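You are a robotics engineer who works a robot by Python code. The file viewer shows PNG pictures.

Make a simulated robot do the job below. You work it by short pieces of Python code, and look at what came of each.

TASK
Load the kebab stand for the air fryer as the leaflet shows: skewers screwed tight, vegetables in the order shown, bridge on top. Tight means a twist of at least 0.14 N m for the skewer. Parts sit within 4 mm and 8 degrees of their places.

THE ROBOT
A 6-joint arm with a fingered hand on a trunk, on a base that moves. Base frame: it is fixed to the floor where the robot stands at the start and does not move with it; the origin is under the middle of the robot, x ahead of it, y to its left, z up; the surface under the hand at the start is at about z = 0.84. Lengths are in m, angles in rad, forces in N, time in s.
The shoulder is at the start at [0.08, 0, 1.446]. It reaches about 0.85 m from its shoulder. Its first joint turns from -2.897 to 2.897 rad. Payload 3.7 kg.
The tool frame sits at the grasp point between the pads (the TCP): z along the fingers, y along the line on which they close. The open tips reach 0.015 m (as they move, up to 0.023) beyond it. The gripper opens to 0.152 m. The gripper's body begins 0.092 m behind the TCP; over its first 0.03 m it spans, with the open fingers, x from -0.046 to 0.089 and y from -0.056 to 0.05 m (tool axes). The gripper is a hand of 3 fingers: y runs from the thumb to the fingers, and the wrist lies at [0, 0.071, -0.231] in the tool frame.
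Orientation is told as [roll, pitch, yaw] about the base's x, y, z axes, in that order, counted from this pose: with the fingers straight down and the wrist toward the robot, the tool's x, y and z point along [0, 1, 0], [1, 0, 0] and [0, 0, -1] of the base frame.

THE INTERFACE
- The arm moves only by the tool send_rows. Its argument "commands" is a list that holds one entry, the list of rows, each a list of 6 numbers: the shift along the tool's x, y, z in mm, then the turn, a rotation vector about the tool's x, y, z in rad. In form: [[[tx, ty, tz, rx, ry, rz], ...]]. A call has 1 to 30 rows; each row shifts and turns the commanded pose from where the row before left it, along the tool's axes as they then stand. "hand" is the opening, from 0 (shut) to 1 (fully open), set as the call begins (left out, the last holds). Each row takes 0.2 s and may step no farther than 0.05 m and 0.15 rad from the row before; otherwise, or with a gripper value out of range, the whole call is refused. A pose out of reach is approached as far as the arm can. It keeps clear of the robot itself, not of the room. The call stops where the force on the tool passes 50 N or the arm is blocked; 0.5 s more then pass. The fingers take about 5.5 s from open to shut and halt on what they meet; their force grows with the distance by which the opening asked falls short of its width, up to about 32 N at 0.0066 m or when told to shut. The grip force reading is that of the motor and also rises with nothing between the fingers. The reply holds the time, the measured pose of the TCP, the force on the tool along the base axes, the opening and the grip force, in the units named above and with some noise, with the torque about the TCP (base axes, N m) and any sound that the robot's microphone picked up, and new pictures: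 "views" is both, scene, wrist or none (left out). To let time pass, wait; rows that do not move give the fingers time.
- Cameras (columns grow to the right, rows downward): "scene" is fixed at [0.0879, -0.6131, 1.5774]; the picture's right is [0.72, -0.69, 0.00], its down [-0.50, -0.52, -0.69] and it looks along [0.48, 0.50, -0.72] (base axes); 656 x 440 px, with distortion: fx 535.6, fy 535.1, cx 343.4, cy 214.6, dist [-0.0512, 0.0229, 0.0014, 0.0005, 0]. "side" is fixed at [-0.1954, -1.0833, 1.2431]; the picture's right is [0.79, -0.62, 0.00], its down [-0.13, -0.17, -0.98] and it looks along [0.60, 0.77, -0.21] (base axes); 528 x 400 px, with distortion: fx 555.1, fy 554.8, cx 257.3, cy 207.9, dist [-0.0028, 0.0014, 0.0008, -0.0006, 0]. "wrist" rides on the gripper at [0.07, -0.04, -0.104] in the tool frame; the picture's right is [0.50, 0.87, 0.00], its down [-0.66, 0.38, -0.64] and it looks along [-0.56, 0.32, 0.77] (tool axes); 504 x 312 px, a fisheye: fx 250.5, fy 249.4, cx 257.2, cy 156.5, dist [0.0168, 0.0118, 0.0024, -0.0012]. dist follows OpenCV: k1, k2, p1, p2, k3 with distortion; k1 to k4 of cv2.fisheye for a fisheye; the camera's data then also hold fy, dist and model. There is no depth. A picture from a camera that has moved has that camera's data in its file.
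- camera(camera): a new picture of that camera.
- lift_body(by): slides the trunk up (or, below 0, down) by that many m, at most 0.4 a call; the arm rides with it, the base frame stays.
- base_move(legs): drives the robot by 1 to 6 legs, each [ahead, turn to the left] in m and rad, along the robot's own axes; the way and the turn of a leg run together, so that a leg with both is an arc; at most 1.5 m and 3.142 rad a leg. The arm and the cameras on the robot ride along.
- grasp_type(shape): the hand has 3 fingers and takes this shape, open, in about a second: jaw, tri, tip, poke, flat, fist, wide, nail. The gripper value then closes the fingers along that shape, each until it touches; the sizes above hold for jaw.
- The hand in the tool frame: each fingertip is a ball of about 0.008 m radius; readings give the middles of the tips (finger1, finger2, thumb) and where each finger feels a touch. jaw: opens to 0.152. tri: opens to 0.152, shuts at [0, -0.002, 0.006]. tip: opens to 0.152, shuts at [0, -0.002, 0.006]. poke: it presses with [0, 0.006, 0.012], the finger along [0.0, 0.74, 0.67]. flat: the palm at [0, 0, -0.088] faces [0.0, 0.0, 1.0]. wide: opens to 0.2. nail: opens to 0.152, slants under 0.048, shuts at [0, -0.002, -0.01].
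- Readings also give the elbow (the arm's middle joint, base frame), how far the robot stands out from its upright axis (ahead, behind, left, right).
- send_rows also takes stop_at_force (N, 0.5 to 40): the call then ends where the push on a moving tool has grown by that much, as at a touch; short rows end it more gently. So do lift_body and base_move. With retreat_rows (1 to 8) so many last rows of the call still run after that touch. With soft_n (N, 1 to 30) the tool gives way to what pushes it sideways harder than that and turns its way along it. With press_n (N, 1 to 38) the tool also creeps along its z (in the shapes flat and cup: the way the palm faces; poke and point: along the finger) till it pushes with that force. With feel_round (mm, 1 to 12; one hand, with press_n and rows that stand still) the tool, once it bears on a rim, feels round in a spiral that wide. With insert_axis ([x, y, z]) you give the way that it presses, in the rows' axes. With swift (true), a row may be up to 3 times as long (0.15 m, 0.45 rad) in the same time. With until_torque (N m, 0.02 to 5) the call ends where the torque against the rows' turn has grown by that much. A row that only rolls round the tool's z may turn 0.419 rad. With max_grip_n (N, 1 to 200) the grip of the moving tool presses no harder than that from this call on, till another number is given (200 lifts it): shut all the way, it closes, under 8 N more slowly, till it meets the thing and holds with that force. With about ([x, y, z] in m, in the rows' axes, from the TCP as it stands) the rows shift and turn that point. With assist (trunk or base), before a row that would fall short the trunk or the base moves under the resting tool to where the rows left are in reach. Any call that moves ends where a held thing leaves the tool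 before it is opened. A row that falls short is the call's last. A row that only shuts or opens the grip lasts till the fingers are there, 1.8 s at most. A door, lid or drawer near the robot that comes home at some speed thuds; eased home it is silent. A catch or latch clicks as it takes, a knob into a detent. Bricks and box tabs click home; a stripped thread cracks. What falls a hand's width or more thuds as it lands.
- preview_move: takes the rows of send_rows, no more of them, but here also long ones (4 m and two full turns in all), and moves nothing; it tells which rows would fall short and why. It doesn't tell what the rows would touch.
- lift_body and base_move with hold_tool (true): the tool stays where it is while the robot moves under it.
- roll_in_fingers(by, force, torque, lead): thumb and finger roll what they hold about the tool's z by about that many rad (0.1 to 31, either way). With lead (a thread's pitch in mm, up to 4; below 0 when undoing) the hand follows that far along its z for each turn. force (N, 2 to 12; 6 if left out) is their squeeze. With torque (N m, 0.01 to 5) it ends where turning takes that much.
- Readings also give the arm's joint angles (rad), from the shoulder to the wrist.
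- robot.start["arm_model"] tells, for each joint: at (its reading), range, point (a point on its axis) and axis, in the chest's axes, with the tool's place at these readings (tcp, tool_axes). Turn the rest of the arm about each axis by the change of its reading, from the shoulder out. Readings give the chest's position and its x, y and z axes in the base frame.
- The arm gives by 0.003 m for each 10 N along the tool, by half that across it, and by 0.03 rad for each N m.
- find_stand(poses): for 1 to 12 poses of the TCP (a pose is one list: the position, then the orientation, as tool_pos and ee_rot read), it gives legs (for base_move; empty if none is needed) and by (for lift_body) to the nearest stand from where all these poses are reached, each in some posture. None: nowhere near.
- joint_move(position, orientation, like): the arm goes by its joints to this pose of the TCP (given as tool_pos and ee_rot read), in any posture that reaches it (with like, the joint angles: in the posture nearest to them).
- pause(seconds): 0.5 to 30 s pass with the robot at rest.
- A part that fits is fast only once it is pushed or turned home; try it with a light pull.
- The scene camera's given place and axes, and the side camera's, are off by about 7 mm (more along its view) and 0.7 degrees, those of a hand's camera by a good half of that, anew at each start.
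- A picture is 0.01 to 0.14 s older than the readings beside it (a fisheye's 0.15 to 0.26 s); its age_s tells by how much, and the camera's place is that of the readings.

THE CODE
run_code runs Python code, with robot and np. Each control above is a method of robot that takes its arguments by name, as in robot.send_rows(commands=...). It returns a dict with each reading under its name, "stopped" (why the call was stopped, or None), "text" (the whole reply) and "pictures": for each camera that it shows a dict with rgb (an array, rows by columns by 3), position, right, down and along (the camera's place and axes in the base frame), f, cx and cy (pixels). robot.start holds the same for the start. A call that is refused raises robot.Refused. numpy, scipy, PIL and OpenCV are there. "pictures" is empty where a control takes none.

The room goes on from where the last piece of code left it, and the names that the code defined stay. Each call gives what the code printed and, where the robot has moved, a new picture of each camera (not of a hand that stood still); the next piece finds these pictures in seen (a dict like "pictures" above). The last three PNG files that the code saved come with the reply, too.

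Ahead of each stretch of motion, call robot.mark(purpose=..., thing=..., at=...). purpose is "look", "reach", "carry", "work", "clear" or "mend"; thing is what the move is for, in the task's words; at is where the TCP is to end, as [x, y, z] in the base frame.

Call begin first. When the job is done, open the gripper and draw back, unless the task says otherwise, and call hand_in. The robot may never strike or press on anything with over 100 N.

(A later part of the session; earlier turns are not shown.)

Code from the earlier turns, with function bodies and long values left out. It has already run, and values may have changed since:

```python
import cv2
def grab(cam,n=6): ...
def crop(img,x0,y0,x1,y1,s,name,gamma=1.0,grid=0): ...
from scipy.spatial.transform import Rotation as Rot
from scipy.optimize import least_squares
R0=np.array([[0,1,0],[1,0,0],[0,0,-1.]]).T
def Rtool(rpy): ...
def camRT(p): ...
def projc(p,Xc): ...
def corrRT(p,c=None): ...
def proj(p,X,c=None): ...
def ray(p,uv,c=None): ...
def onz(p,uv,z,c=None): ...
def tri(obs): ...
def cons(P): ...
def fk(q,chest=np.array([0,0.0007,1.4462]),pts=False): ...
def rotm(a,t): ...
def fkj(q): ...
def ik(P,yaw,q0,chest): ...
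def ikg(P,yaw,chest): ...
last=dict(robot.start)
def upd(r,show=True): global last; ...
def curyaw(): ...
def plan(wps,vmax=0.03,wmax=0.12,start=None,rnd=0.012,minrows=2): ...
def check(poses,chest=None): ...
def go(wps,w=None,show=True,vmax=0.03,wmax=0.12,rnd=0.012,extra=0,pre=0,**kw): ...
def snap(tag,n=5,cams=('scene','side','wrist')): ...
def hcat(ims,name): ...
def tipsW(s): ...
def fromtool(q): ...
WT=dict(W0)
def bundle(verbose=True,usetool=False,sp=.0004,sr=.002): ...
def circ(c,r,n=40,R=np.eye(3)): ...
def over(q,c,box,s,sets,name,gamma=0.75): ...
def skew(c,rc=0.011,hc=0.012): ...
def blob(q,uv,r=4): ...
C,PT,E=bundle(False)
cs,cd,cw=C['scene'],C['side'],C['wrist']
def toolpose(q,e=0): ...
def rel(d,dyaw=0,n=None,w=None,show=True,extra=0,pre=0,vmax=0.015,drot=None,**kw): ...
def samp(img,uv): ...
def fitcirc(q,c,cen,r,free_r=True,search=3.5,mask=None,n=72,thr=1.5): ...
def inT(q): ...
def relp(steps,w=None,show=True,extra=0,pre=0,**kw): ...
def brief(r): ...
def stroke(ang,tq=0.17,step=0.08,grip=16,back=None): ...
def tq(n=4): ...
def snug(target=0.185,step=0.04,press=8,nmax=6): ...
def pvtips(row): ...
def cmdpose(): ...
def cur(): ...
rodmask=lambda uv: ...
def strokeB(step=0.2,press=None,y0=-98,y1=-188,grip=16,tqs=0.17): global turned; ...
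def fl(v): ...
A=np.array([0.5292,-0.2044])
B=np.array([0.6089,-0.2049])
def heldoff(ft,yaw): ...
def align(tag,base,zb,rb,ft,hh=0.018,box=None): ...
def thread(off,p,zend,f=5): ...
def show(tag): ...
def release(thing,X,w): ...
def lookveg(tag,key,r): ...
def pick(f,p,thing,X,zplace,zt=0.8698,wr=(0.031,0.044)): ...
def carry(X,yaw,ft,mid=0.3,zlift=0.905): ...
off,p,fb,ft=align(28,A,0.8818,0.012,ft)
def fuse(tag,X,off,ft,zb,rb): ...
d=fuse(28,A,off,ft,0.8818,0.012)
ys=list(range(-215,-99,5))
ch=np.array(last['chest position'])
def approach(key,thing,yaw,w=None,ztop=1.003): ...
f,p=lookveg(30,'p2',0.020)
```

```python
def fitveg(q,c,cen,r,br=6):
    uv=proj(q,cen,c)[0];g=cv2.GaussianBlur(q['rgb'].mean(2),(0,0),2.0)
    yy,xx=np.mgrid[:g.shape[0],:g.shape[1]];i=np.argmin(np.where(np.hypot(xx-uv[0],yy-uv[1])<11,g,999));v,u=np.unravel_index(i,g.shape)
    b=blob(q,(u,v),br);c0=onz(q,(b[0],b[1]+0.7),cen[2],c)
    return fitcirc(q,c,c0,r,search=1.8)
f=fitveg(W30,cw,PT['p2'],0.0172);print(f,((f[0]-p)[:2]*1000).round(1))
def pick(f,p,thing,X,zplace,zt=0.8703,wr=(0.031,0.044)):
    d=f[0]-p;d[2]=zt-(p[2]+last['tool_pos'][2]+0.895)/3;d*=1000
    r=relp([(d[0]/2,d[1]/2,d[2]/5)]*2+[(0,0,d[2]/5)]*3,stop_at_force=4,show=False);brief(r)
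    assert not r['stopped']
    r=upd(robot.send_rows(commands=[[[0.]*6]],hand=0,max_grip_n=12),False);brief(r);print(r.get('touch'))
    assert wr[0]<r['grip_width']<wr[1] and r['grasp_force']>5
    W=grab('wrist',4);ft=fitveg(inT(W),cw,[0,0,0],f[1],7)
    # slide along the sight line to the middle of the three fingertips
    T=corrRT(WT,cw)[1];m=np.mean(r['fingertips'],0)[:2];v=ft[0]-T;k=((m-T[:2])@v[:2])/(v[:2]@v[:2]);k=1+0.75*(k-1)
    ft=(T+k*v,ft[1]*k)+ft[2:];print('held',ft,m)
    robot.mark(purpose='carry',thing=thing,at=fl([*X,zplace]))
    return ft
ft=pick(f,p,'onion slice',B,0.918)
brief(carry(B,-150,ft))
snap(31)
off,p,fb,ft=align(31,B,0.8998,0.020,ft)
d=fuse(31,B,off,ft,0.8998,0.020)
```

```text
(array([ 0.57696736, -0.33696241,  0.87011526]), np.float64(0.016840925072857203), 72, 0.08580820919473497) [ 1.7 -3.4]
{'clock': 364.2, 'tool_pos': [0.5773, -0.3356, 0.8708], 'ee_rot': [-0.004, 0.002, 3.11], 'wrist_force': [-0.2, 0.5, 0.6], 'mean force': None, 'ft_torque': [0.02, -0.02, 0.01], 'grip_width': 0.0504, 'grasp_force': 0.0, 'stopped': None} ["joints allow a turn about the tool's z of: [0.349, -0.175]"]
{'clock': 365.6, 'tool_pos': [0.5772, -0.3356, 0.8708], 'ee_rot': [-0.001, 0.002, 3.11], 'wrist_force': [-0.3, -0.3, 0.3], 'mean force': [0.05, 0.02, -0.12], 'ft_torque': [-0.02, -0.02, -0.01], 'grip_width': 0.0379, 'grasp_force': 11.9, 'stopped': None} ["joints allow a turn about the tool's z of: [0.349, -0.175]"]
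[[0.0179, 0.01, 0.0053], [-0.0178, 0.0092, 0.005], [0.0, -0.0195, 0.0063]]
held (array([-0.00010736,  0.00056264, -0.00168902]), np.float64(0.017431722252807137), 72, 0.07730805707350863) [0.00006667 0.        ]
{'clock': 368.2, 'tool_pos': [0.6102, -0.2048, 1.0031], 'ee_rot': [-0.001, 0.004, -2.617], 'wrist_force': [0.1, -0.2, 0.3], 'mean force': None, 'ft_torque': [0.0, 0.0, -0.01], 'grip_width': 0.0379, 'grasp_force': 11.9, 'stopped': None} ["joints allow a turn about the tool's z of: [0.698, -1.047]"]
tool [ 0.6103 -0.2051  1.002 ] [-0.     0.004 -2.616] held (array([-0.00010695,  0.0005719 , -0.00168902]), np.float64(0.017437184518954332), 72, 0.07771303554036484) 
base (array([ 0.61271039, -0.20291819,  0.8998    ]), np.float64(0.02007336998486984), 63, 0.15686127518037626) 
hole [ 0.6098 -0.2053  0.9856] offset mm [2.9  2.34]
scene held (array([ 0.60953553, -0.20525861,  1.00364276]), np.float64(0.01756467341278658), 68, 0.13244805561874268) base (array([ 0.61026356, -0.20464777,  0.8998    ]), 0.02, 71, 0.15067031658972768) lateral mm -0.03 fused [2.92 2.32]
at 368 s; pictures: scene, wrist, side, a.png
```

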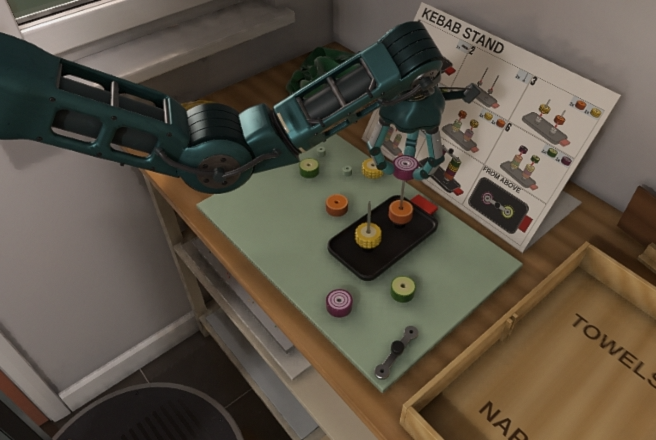

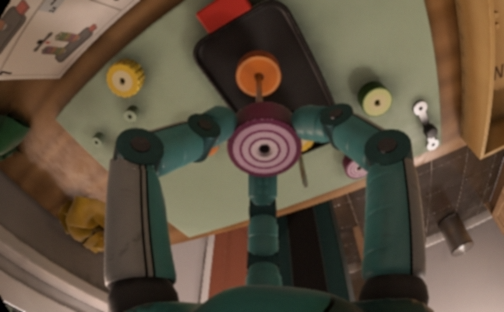

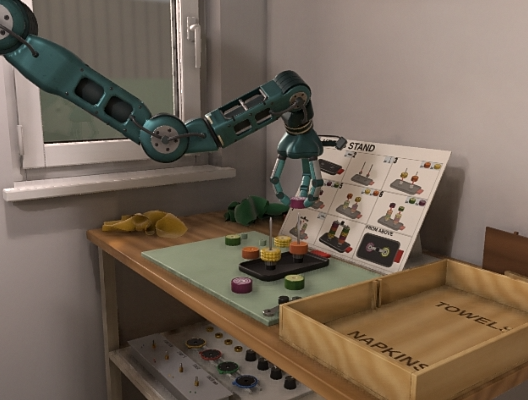

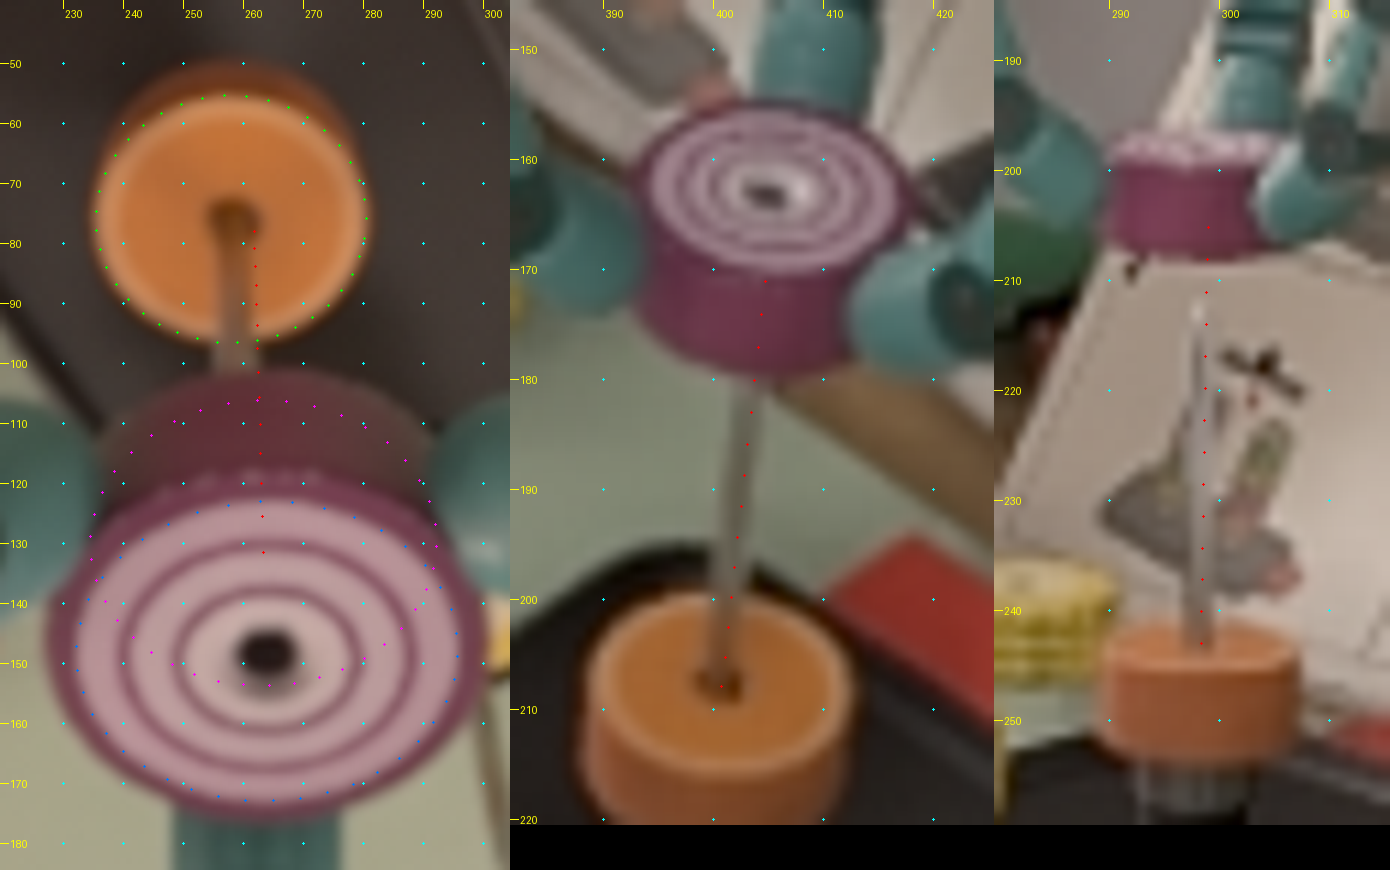

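```python
PT['h1']=np.r_[PT['k1c'][:2],0.8635];PT['h2']=np.r_[PT['k2c'][:2],0.8635]
def pnp(W,keys,extra=()):
    X=[];U=[];K=[]
    for k in keys:
        uv=proj(W,PT[k],cw)[0]
        if not(8<uv[0]<496 and 8<uv[1]<300): continue
        g=W['rgb'].mean(2);dog=cv2.GaussianBlur(g,(0,0),1.2)-cv2.GaussianBlur(g,(0,0),3.0)
        yy,xx=np.mgrid[:312,:504];i=np.argmin(np.where(np.hypot(xx-uv[0],yy-uv[1])<4.5,dog,999));v,u=np.unravel_index(i,g.shape)
        if dog[v,u]>-2: continue
        b=blob(W,(u,v),3.5 if k[0] in 'hb' else 4.5)
        if np.isfinite(b).all(): X.append(PT[k]);U.append(b);K.append(k)
    for x,u in extra: X.append(x);U.append(u);K.append('x')
    X=np.array(X);U=np.array(U)
    f=lambda e:np.r_[((proj(W,X,cw+e)-U)/0.35).ravel(),e/np.array([.002]*3+[.007]*3)]
    s=least_squares(f,np.zeros(6),x_scale=.001,loss='soft_l1');s=least_squares(f,s.x,x_scale=.001,loss='cauchy',f_scale=2)
    print('pnp',(s.x*1000).round(1),{k:r.round(1).tolist() for k,r in zip(K,proj(W,X,cw+s.x)-U)})
    return s.x
for W in (W25,W31):
    e=pnp(W,['y2','g1','g2','h1','h2','br1','br2']);p_,Rt=toolpose(W,e);print(p_.round(4),Rot.from_matrix(Rt@R0.T).as_euler('xyz').round(4),proj(W,[[*A,0.9735],[*B,0.9735],[*B,0.94]],cw+e).round(1))
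print(fitcirc(W31,cw+e,[*B,0.8998],0.02,mask=rodmask,search=3))
hcat([crop(W['rgb'],245,60,325,200,8,'a.png',0.7,10) for W in (W25,W31)],'a.png')
```

```text
pnp [ 2.6 -1.3 -2.7 -5.2 -6.1  1.1] {'y2': [0.1, -0.0], 'g1': [-4.4, 1.0], 'g2': [0.1, -0.1], 'h1': [1.3, -1.2], 'h2': [-0.4, 6.0], 'br1': [0.0, 0.1], 'br2': [-0.1, 0.0]}
[ 0.6113 -0.2063  1.0032] [-0.0093  0.0034 -2.623 ] [[308.6 192.8]
 [262.7 122.8]
 [262.3  99.3]]
pnp [ 0.7  1.8 -2.3 -2.1  3.4 15.3] {'y2': [-0.5, 0.2], 'g1': [-5.6, 1.6], 'g2': [0.4, -0.1], 'h1': [0.2, -0.5], 'h2': [0.3, -0.2], 'br1': [-10.9, 4.6], 'br2': [-0.2, 0.1]}
[ 0.6096 -0.2061  1.0051] [ 0.0041 -0.0076 -2.626 ] [[307.3 189.8]
 [260.9 119.5]
 [260.   96.9]]
(array([ 0.61006518, -0.20432989,  0.8998    ]), np.float64(0.020362281864564694), 63, 0.14960723110052365)
at 368 s; pictures: a.png
```

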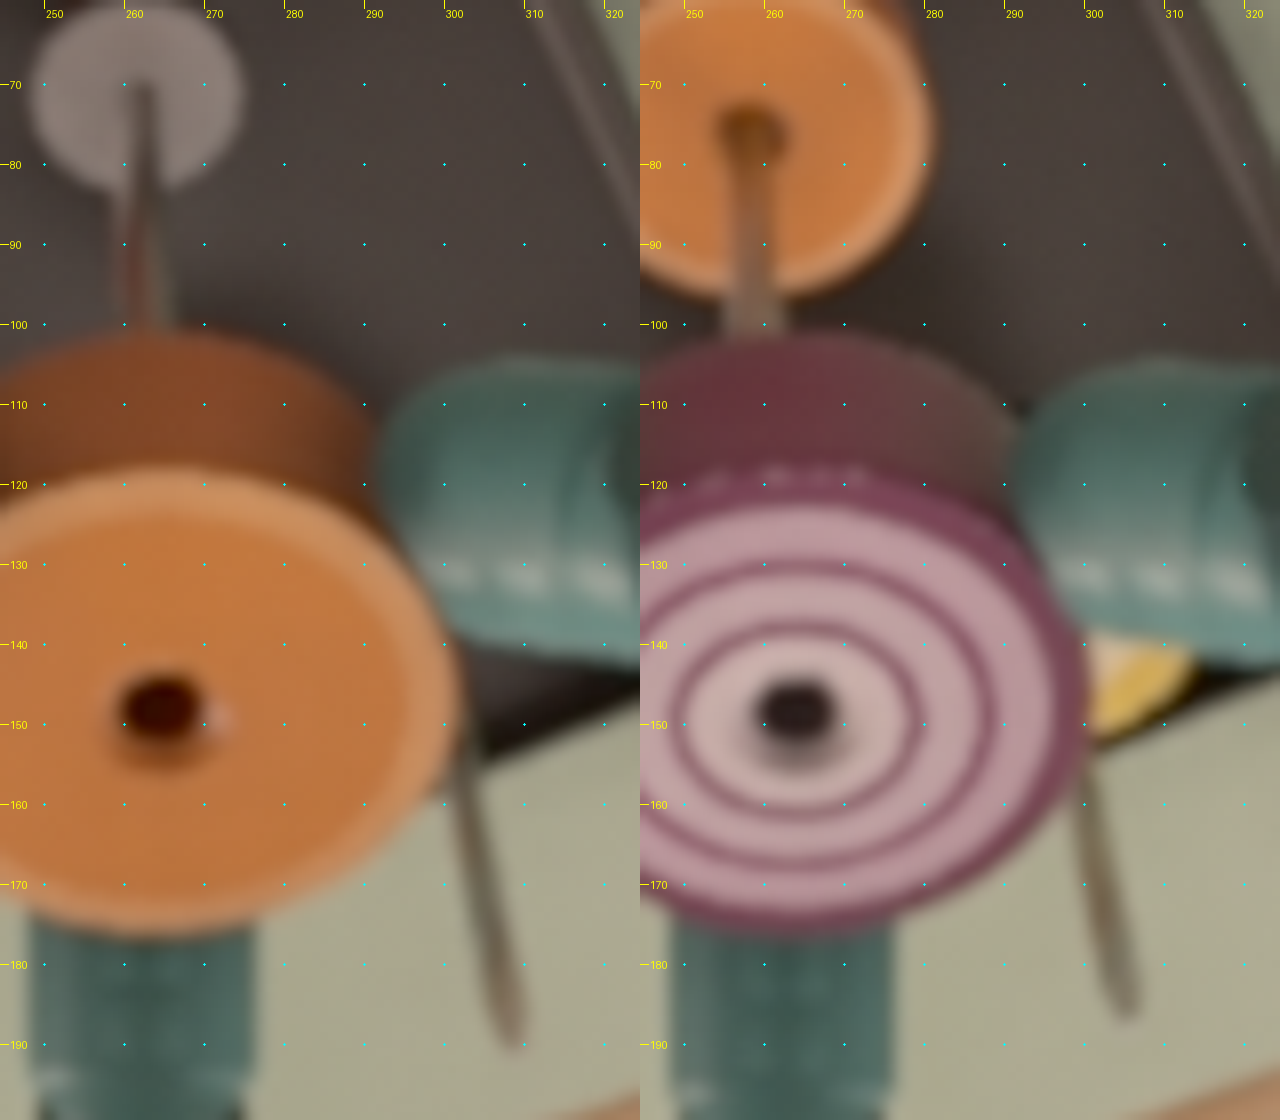

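```python
thread([0.0019,0.0015],p,0.8998+0.0175)
snap(32);show(32)
```

```text
clock: 373.3
tool_pos: [0.6105, -0.2032, 0.9185]
ee_rot: [-0.001, 0.005, -2.619]
wrist_force: [-2.0, -1.5, 0.6]
ft_torque: [-0.03, 0.01, 0.0]
grip_width: 0.0382
grasp_force: 12.1
fingertips: [[0.0227, 0.0129, 0.0051], [-0.0234, 0.0129, 0.0063], [-0.0006, -0.0247, 0.0053]]
touch: [[0.0183, 0.0101, 0.0055], [-0.018, 0.0103, 0.0064], [0.001, -0.0205, 0.0047]]
joint angles: [0.471, 0.771, 0.0, 1.009, 0.585, -1.384, 2.152]
joints allow a turn about the tool's z of: [0.698, -0.698]
chest position: [-0.0004, -0.0003, 1.3486]
stopped in row 22: the force on the tool changed by as much as was asked; the commanded pose now lies on the row's line, as far along as the tool got
at 373 s; pictures: scene, wrist, side, a.png
```

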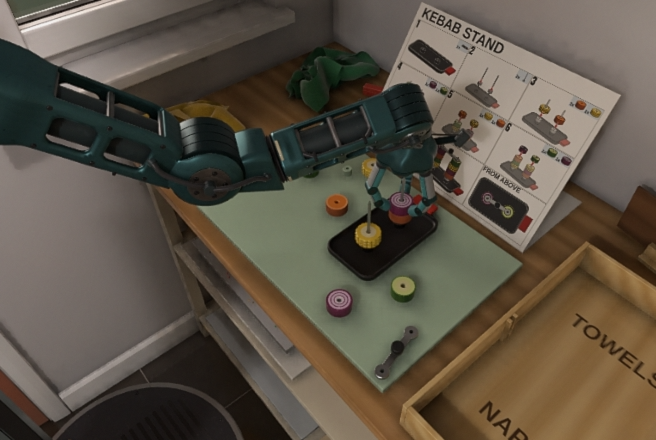

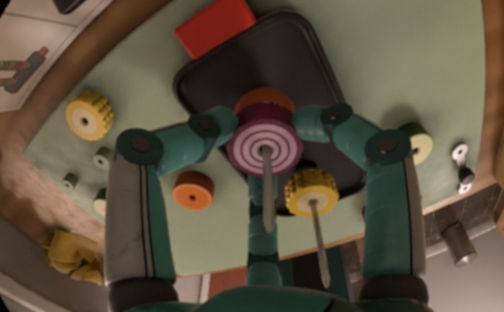

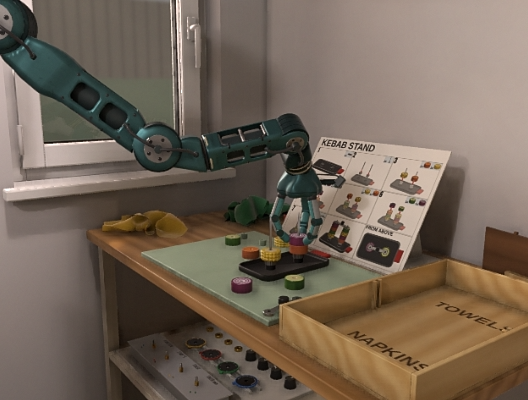

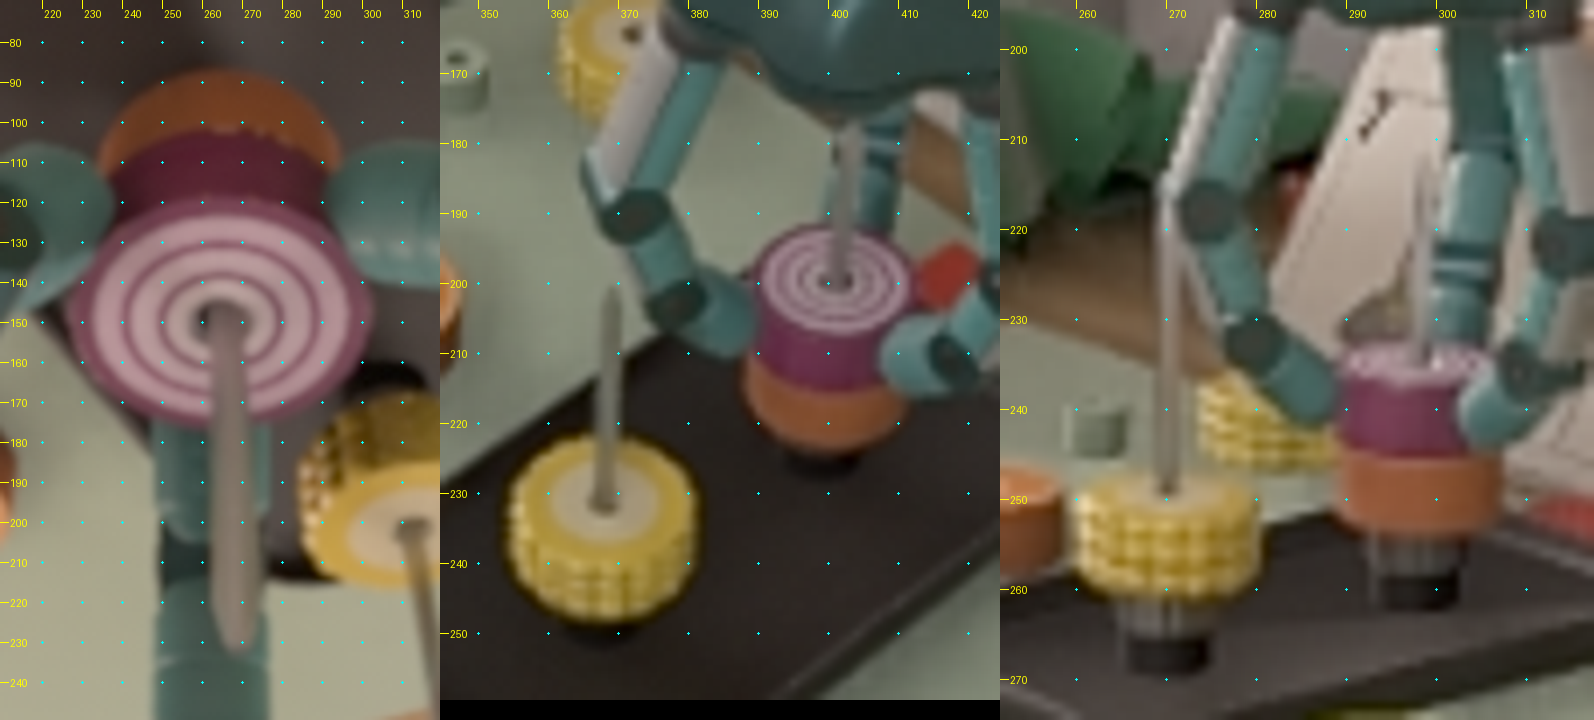

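```python
release('onion slice',B,0.050)
approach('g2','courgette slice',-155)
def lookveg(tag,key,r):
    snap(tag);W=globals()['W%s'%tag];S=globals()['S%s'%tag];D=globals()['D%s'%tag];o=PT[key]
    p,Rt=toolpose(W);print(p.round(4),Rot.from_matrix(Rt@R0.T).as_euler('xyz').round(3))
    f=fitveg(W,cw,o,r);print(f,o,'offset',((f[0]-p)[:2]*1000).round(1))
    tp=[circ(np.r_[(f[0]+Rt@np.array(t))[:2],o[2]-0.003],0.0085,20) for t in last['fingertips']]
    hcat([over(W,cw,(170,50,360,220),4.5,[circ(f[0],f[1]),[np.r_[p[:2],o[2]]],circ(f[0]-[0,0,0.018],f[1]),np.vstack(tp)],'b.png'),crop(D['rgb'],252,195,318,275,9,'b.png',0.7,10)],'b.png')
    return f,p
f,p=lookveg(33,'g2',0.0182)
```

```text
{'clock': 374.8, 'tool_pos': [0.6106, -0.2028, 0.9176], 'ee_rot': [-0.001, 0.005, -2.619], 'wrist_force': [-0.3, -0.2, 0.7], 'mean force': [-0.6, -0.74, 0.73], 'ft_torque': [0.0, 0.01, 0.02], 'grip_width': 0.0499, 'grasp_force': 0.1, 'stopped': None} ["joints allow a turn about the tool's z of: [0.698, -0.698]"]
{'clock': 377.8, 'tool_pos': [0.5065, -0.3054, 0.8952], 'ee_rot': [-0.001, 0.001, -2.707], 'wrist_force': [0.0, 0.2, 0.3], 'mean force': None, 'ft_torque': [0.0, -0.05, 0.01], 'grip_width': 0.0504, 'grasp_force': 0.0, 'stopped': None} ["joints allow a turn about the tool's z of: [0.873, -1.047]"]
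[ 0.5062 -0.3046  0.8945] [-0.001  0.001 -2.707]
(array([ 0.50652583, -0.30800916,  0.87029251]), np.float64(0.017722113954786508), 72, 0.1411832162828021) [ 0.50730319 -0.30562622  0.87029251] offset [ 0.3 -3.4]
at 378 s; pictures: scene, wrist, side, b.png
```

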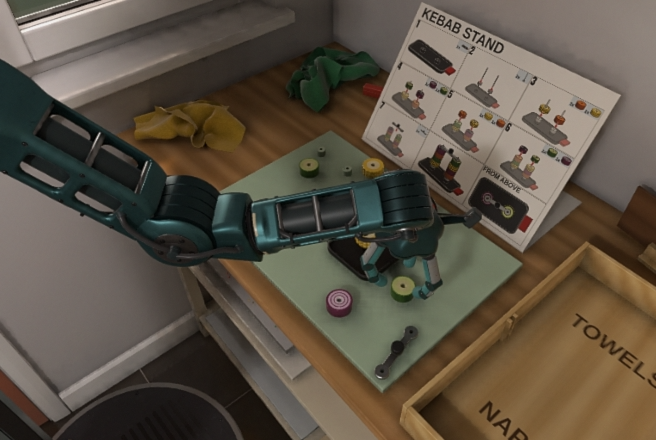

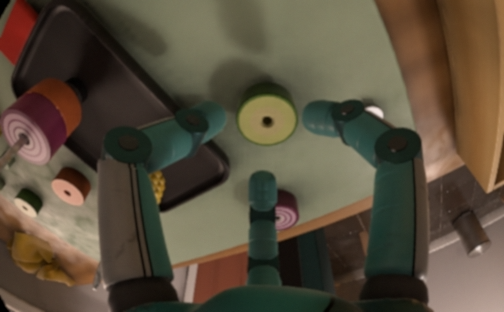

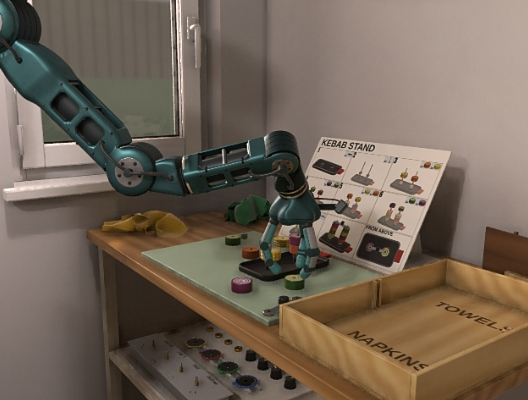

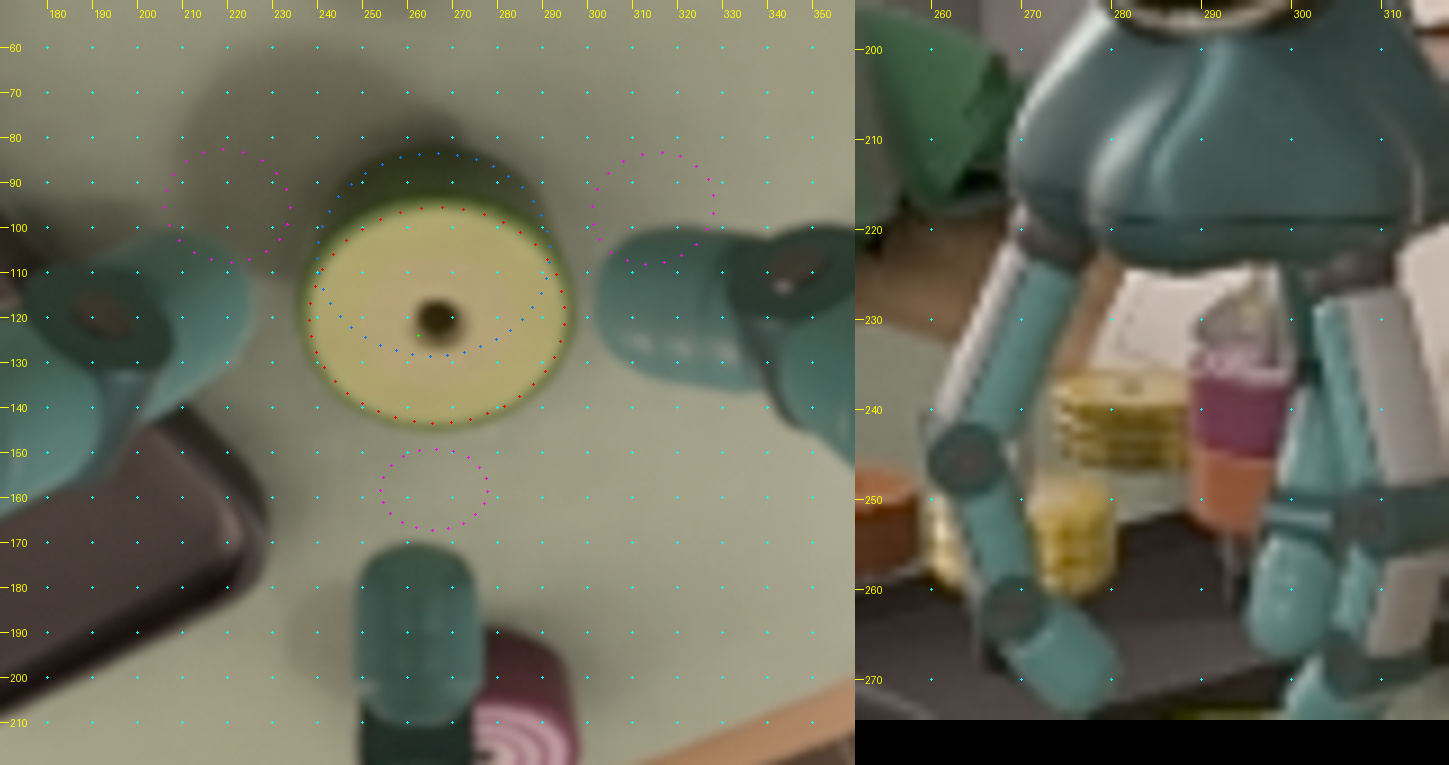

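```python
B=np.array([0.6094,-0.2047])
ft=pick(f,p,'courgette slice',A,0.918)
brief(carry(A,-155,ft))
snap(34)
off,p,fb,ft=align(34,A,0.8998,0.0128,ft)
d=fuse(34,A,off,ft,0.8998,0.0128)
```

```text
{'clock': 379.3, 'tool_pos': [0.5077, -0.308, 0.8695], 'ee_rot': [-0.001, 0.001, -2.707], 'wrist_force': [0.5, 0.3, -1.1], 'mean force': None, 'ft_torque': [-0.01, 0.0, -0.02], 'grip_width': 0.0504, 'grasp_force': 0.1, 'stopped': None} ["joints allow a turn about the tool's z of: [0.873, -0.698]"]
{'clock': 380.6, 'tool_pos': [0.508, -0.3082, 0.8698], 'ee_rot': [-0.001, 0.001, -2.707], 'wrist_force': [0.2, -0.4, 1.2], 'mean force': [-0.2, 0.11, 0.13], 'ft_torque': [0.01, -0.01, -0.01], 'grip_width': 0.0353, 'grasp_force': 8.3, 'stopped': None} ["joints allow a turn about the tool's z of: [0.873, -0.698]"]
[[0.0158, 0.0087, 0.0055], [-0.0183, 0.0095, 0.0061], [-0.0008, -0.0191, 0.0064]]
held (array([-0.00118279, -0.00063453, -0.00216094]), np.float64(0.017887499472905213), 71, 0.1518169217413806) [-0.0003 -0.0003]
{'clock': 383.2, 'tool_pos': [0.5283, -0.2048, 1.0009], 'ee_rot': [-0.001, 0.001, -2.707], 'wrist_force': [0.2, 0.1, 0.0], 'mean force': None, 'ft_torque': [-0.05, 0.03, -0.01], 'grip_width': 0.0359, 'grasp_force': 8.3, 'stopped': None} ["joints allow a turn about the tool's z of: [0.698, -0.524]"]
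tool [ 0.5291 -0.2061  1.0004] [ 0.     0.001 -2.705] held (array([-0.00128186, -0.00033156, -0.00216094]), np.float64(0.01782962223865019), 68, 0.21296157350549078) 
base (array([ 0.53006418, -0.2052632 ,  0.8998    ]), np.float64(0.013018869124096782), 58, 0.13660864650104163) 
hole [ 0.5289 -0.2048  0.9846] offset mm [ 1.2  -0.44]
scene held (array([ 0.52861207, -0.20396977,  1.00260096]), np.float64(0.01800000206828573), 72, 0.16095978606150232) base (array([ 0.53032548, -0.20397845,  0.8998    ]), 0.0128, 71, 0.14391971597657394) lateral mm 1.17 fused [ 1.22 -0.45]
at 383 s; pictures: scene, wrist, side, a.png
```

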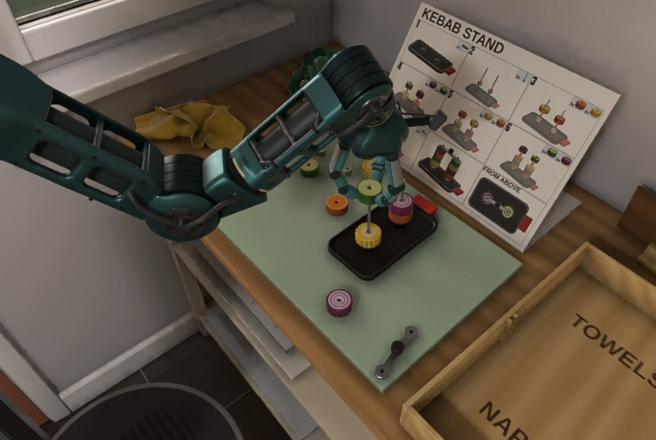

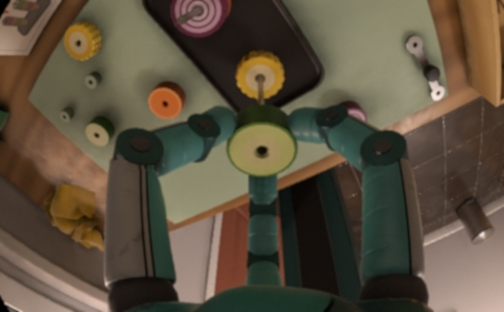

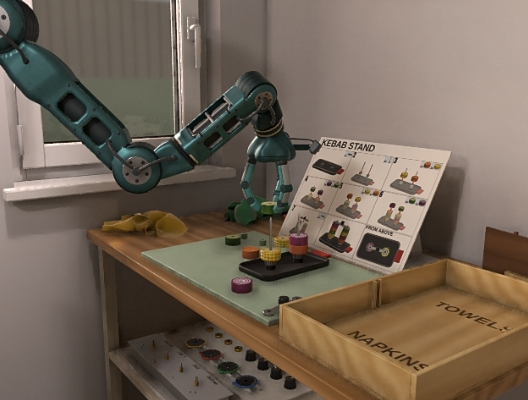

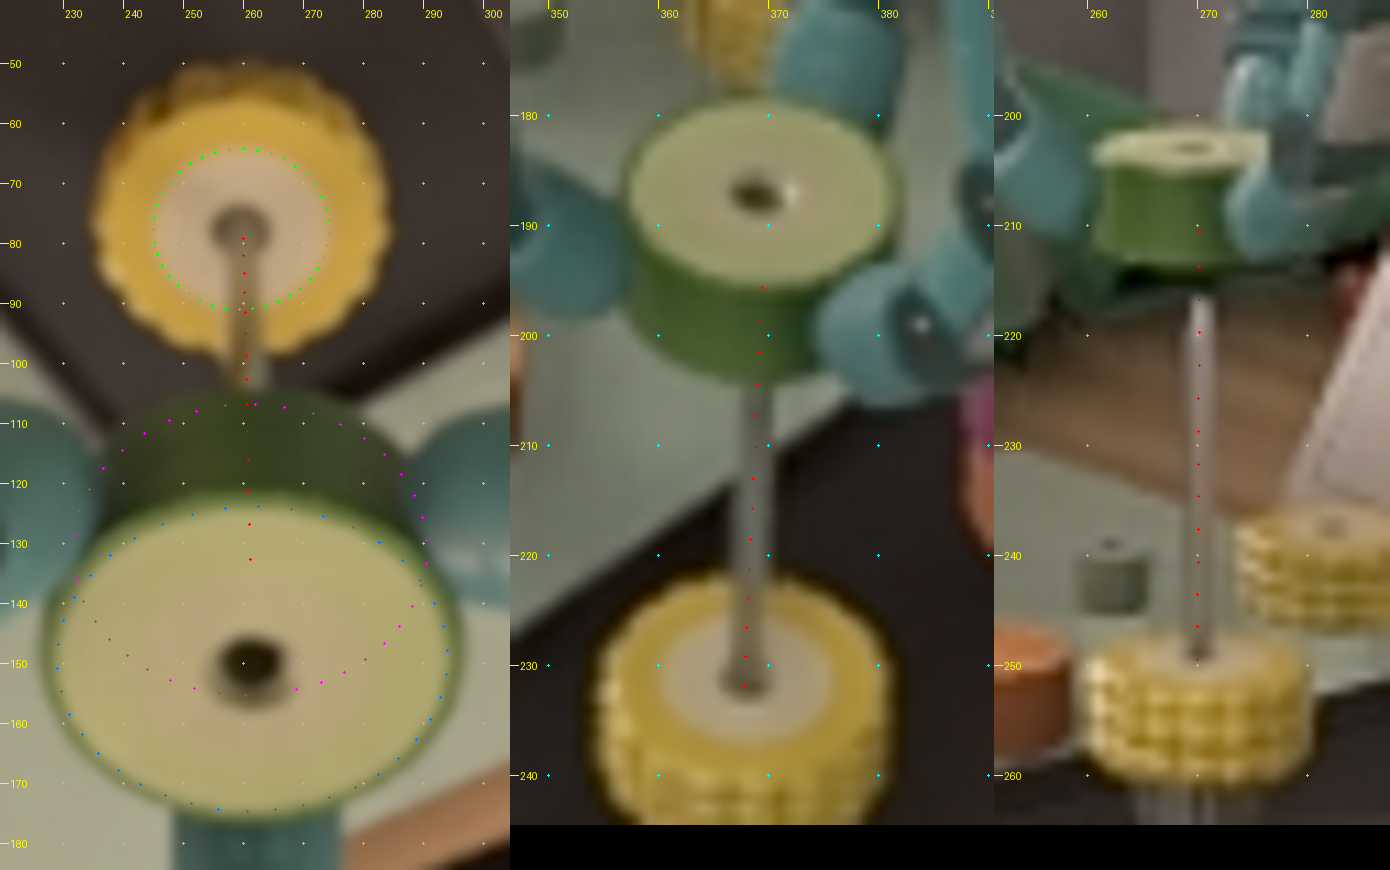

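```python
def approach(key,thing,yaw,w=None,ztop=1.003,dd=0.075,zend=0.895):
    o=PT[key];pc=cmdpose()[0];y0=np.degrees(curyaw());L=np.linalg.norm(o[:2]-pc[:2]);u=(o[:2]-pc[:2])/L
    robot.mark(purpose='reach',thing=thing,at=fl([*o[:2],0.870]))
    brief(go([(*pc[:2],ztop,y0),(*(pc[:2]+u*dd),0.999,y0+(yaw-y0)*0.45),(*o[:2],0.93,yaw),(*o[:2],zend,yaw)],vmax=0.028,rnd=0.009,w=w,show=False))
r=thread(d*0.85,p,0.8998+0.0168)
snap(35);show(35)
assert abs(r['tool_pos'][2]-0.9166)<0.003
release('courgette slice',A,0.049)
approach('y2','corn slice',-170,dd=0.115)
f,p=lookveg(36,'y2',0.013)
```

```text
clock: 388.1
tool_pos: [0.5295, -0.2064, 0.9175]
ee_rot: [0.001, 0.003, -2.707]
wrist_force: [-0.8, -0.3, 3.4]
ft_torque: [0.04, 0.0, 0.0]
grip_width: 0.0372
grasp_force: 12.0
fingertips: [[0.0217, 0.0119, 0.0049], [-0.0221, 0.013, 0.0066], [-0.0003, -0.0247, 0.0052]]
touch: [[0.0163, 0.0091, 0.0044], [-0.0184, 0.009, 0.006], [0.0, -0.0208, 0.0053]]
joint angles: [0.552, 0.52, 0.0, 1.482, 0.569, -1.567, 2.281]
joints allow a turn about the tool's z of: [0.698, -0.873]
chest position: [-0.0006, 0.0003, 1.3494]
{'clock': 389.6, 'tool_pos': [0.5294, -0.2068, 0.9149], 'ee_rot': [-0.001, 0.001, -2.707], 'wrist_force': [0.7, 0.0, 0.0], 'mean force': [-0.05, -0.21, 1.45], 'ft_torque': [0.0, 0.05, -0.03], 'grip_width': 0.0495, 'grasp_force': 0.0, 'stopped': None} ["joints allow a turn about the tool's z of: [0.698, -0.873]"]
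{'clock': 393.0, 'tool_pos': [0.6795, -0.0697, 0.8954], 'ee_rot': [0.0, -0.001, -2.966], 'wrist_force': [0.4, -0.2, -0.3], 'mean force': None, 'ft_torque': [-0.02, 0.02, -0.02], 'grip_width': 0.0494, 'grasp_force': 0.0, 'stopped': None} ["joints allow a turn about the tool's z of: [0.175, -0.524]"]
[ 0.6795 -0.0686  0.8951] [-0.003 -0.    -2.966]
(array([ 0.68156069, -0.0683463 ,  0.87024414]), np.float64(0.012944350683636394), 72, 0.08334549687946358) [ 0.68055258 -0.06918816  0.87024414] offset [2.1 0.3]
at 393 s; pictures: scene, wrist, side, a.png, b.png
```

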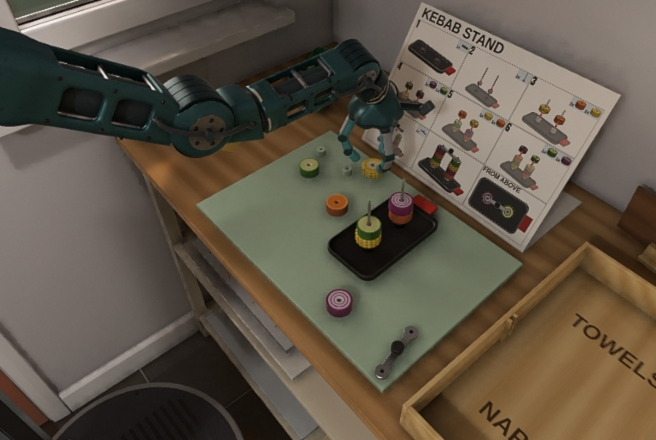

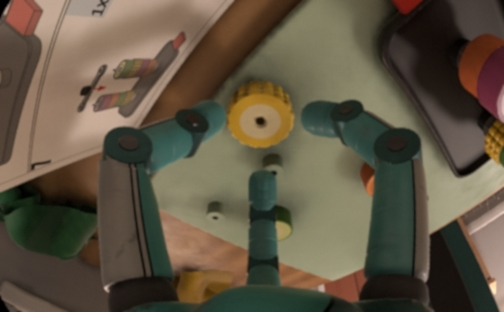

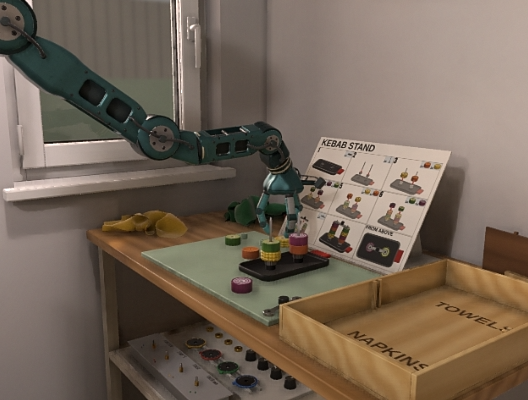

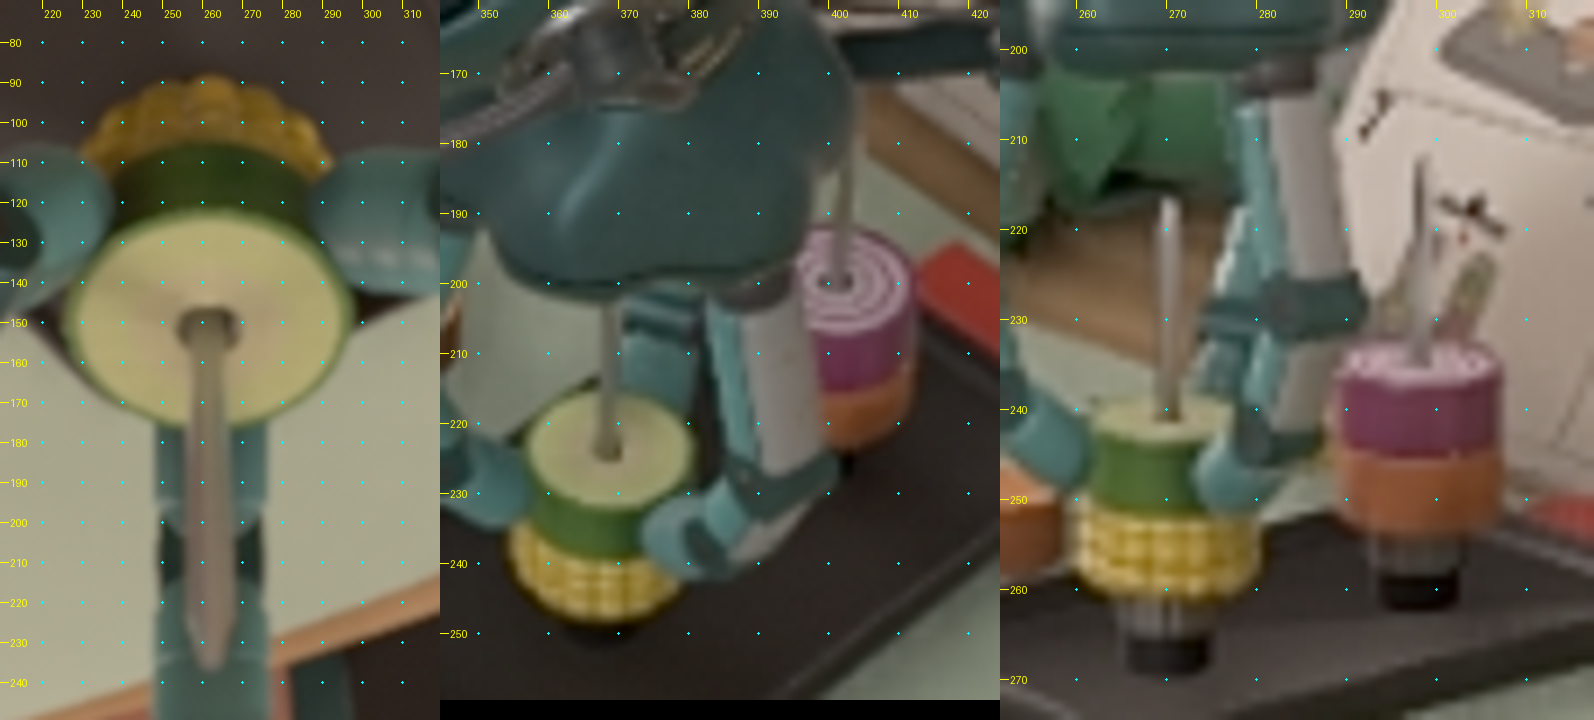

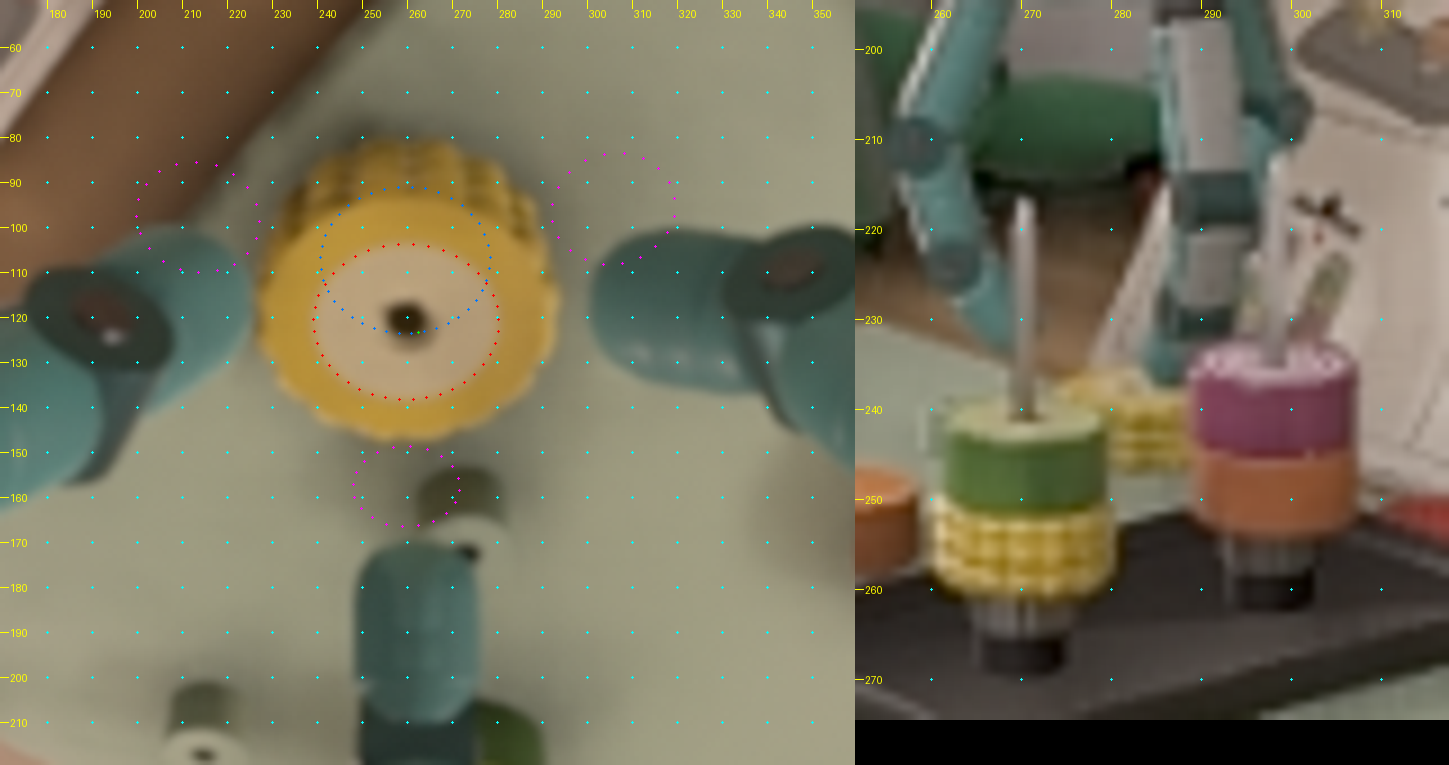

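```python
def pick(f,p,thing,X,zplace,zt=0.8705,wr=(0.031,0.044),dyaw=0.):
    d=f[0]-p;d[2]=zt-(p[2]+last['tool_pos'][2]+0.895)/3;d*=1000
    r=relp([(d[0]/2,d[1]/2,d[2]/5,dyaw/2)]*2+[(0,0,d[2]/5)]*3,stop_at_force=4,show=False);brief(r)
    assert not r['stopped']
    r=upd(robot.send_rows(commands=[[[0.]*6]],hand=0,max_grip_n=12),False);brief(r);print(r.get('touch'))
    assert wr[0]<r['grip_width']<wr[1] and r['grasp_force']>5
    W=grab('wrist',4);ft=fitveg(inT(W),cw,[0,0,0],f[1],7)
    T=corrRT(WT,cw)[1];m=np.mean(r['fingertips'],0)[:2];v=ft[0]-T;k=((m-T[:2])@v[:2])/(v[:2]@v[:2]);k=1+0.75*(k-1)
    ft=(T+k*v,ft[1]*k)+ft[2:];print('held',ft,m)
    robot.mark(purpose='carry',thing=thing,at=fl([*X,zplace]))
    return ft
ft=pick(f,p,'corn slice',B,0.936,dyaw=-0.07)
brief(carry(B,-150,ft))
snap(37)
off,p,fb,ft=align(37,B,0.9182,0.017,ft)
d=fuse(37,B,off,ft,0.9182,0.017)
```

```text
{'clock': 394.4, 'tool_pos': [0.6824, -0.069, 0.8711], 'ee_rot': [-0.002, -0.001, -3.035], 'wrist_force': [0.1, 0.2, -0.2], 'mean force': None, 'ft_torque': [0.02, 0.02, 0.01], 'grip_width': 0.0494, 'grasp_force': 0.2, 'stopped': None} ["joints allow a turn about the tool's z of: [0.0, -0.349]"]
{'clock': 395.8, 'tool_pos': [0.6823, -0.069, 0.8708], 'ee_rot': [-0.002, -0.001, -3.035], 'wrist_force': [-0.6, -0.4, 0.3], 'mean force': [0.02, 0.2, -0.17], 'ft_torque': [0.02, 0.01, 0.0], 'grip_width': 0.039, 'grasp_force': 8.5, 'stopped': None} ["joints allow a turn about the tool's z of: [0.0, -0.349]"]
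[[0.0187, 0.0127, 0.006], [-0.0175, 0.0111, 0.0058], [0.0009, -0.0189, 0.0053]]
held (array([ 0.00032058,  0.0019881 , -0.00126202]), np.float64(0.01294142870496518), 72, 0.07934093156012871) [0.00046667 0.0016    ]
{'clock': 398.7, 'tool_pos': [0.6114, -0.2025, 1.0002], 'ee_rot': [0.002, 0.003, -2.62], 'wrist_force': [0.2, -0.4, 0.5], 'mean force': None, 'ft_torque': [0.01, -0.02, -0.01], 'grip_width': 0.0389, 'grasp_force': 8.2, 'stopped': None} ["joints allow a turn about the tool's z of: [0.698, -1.047]"]
tool [ 0.6112 -0.202   1.0002] [ 0.001  0.002 -2.62 ] held (array([ 0.00025807,  0.00208583, -0.00126202]), np.float64(0.012936436950581534), 72, 0.13586411055065845) 
base (array([ 0.60988525, -0.20332622,  0.9182    ]), np.float64(0.01759719221959184), 55, 0.07953614256385393) 
hole [ 0.6095 -0.2033  0.9834] offset mm [ 0.36 -0.06]
scene held (array([ 0.60897689, -0.20386115,  1.00143294]), np.float64(0.012942816094407221), 72, 0.08983065154671589) base (array([ 0.61010715, -0.20364758,  0.9182    ]), 0.017, 71, 0.2954972123973728) lateral mm 0.53 fused [ 0.54 -0.18]
at 399 s; pictures: scene, wrist, side, a.png
```

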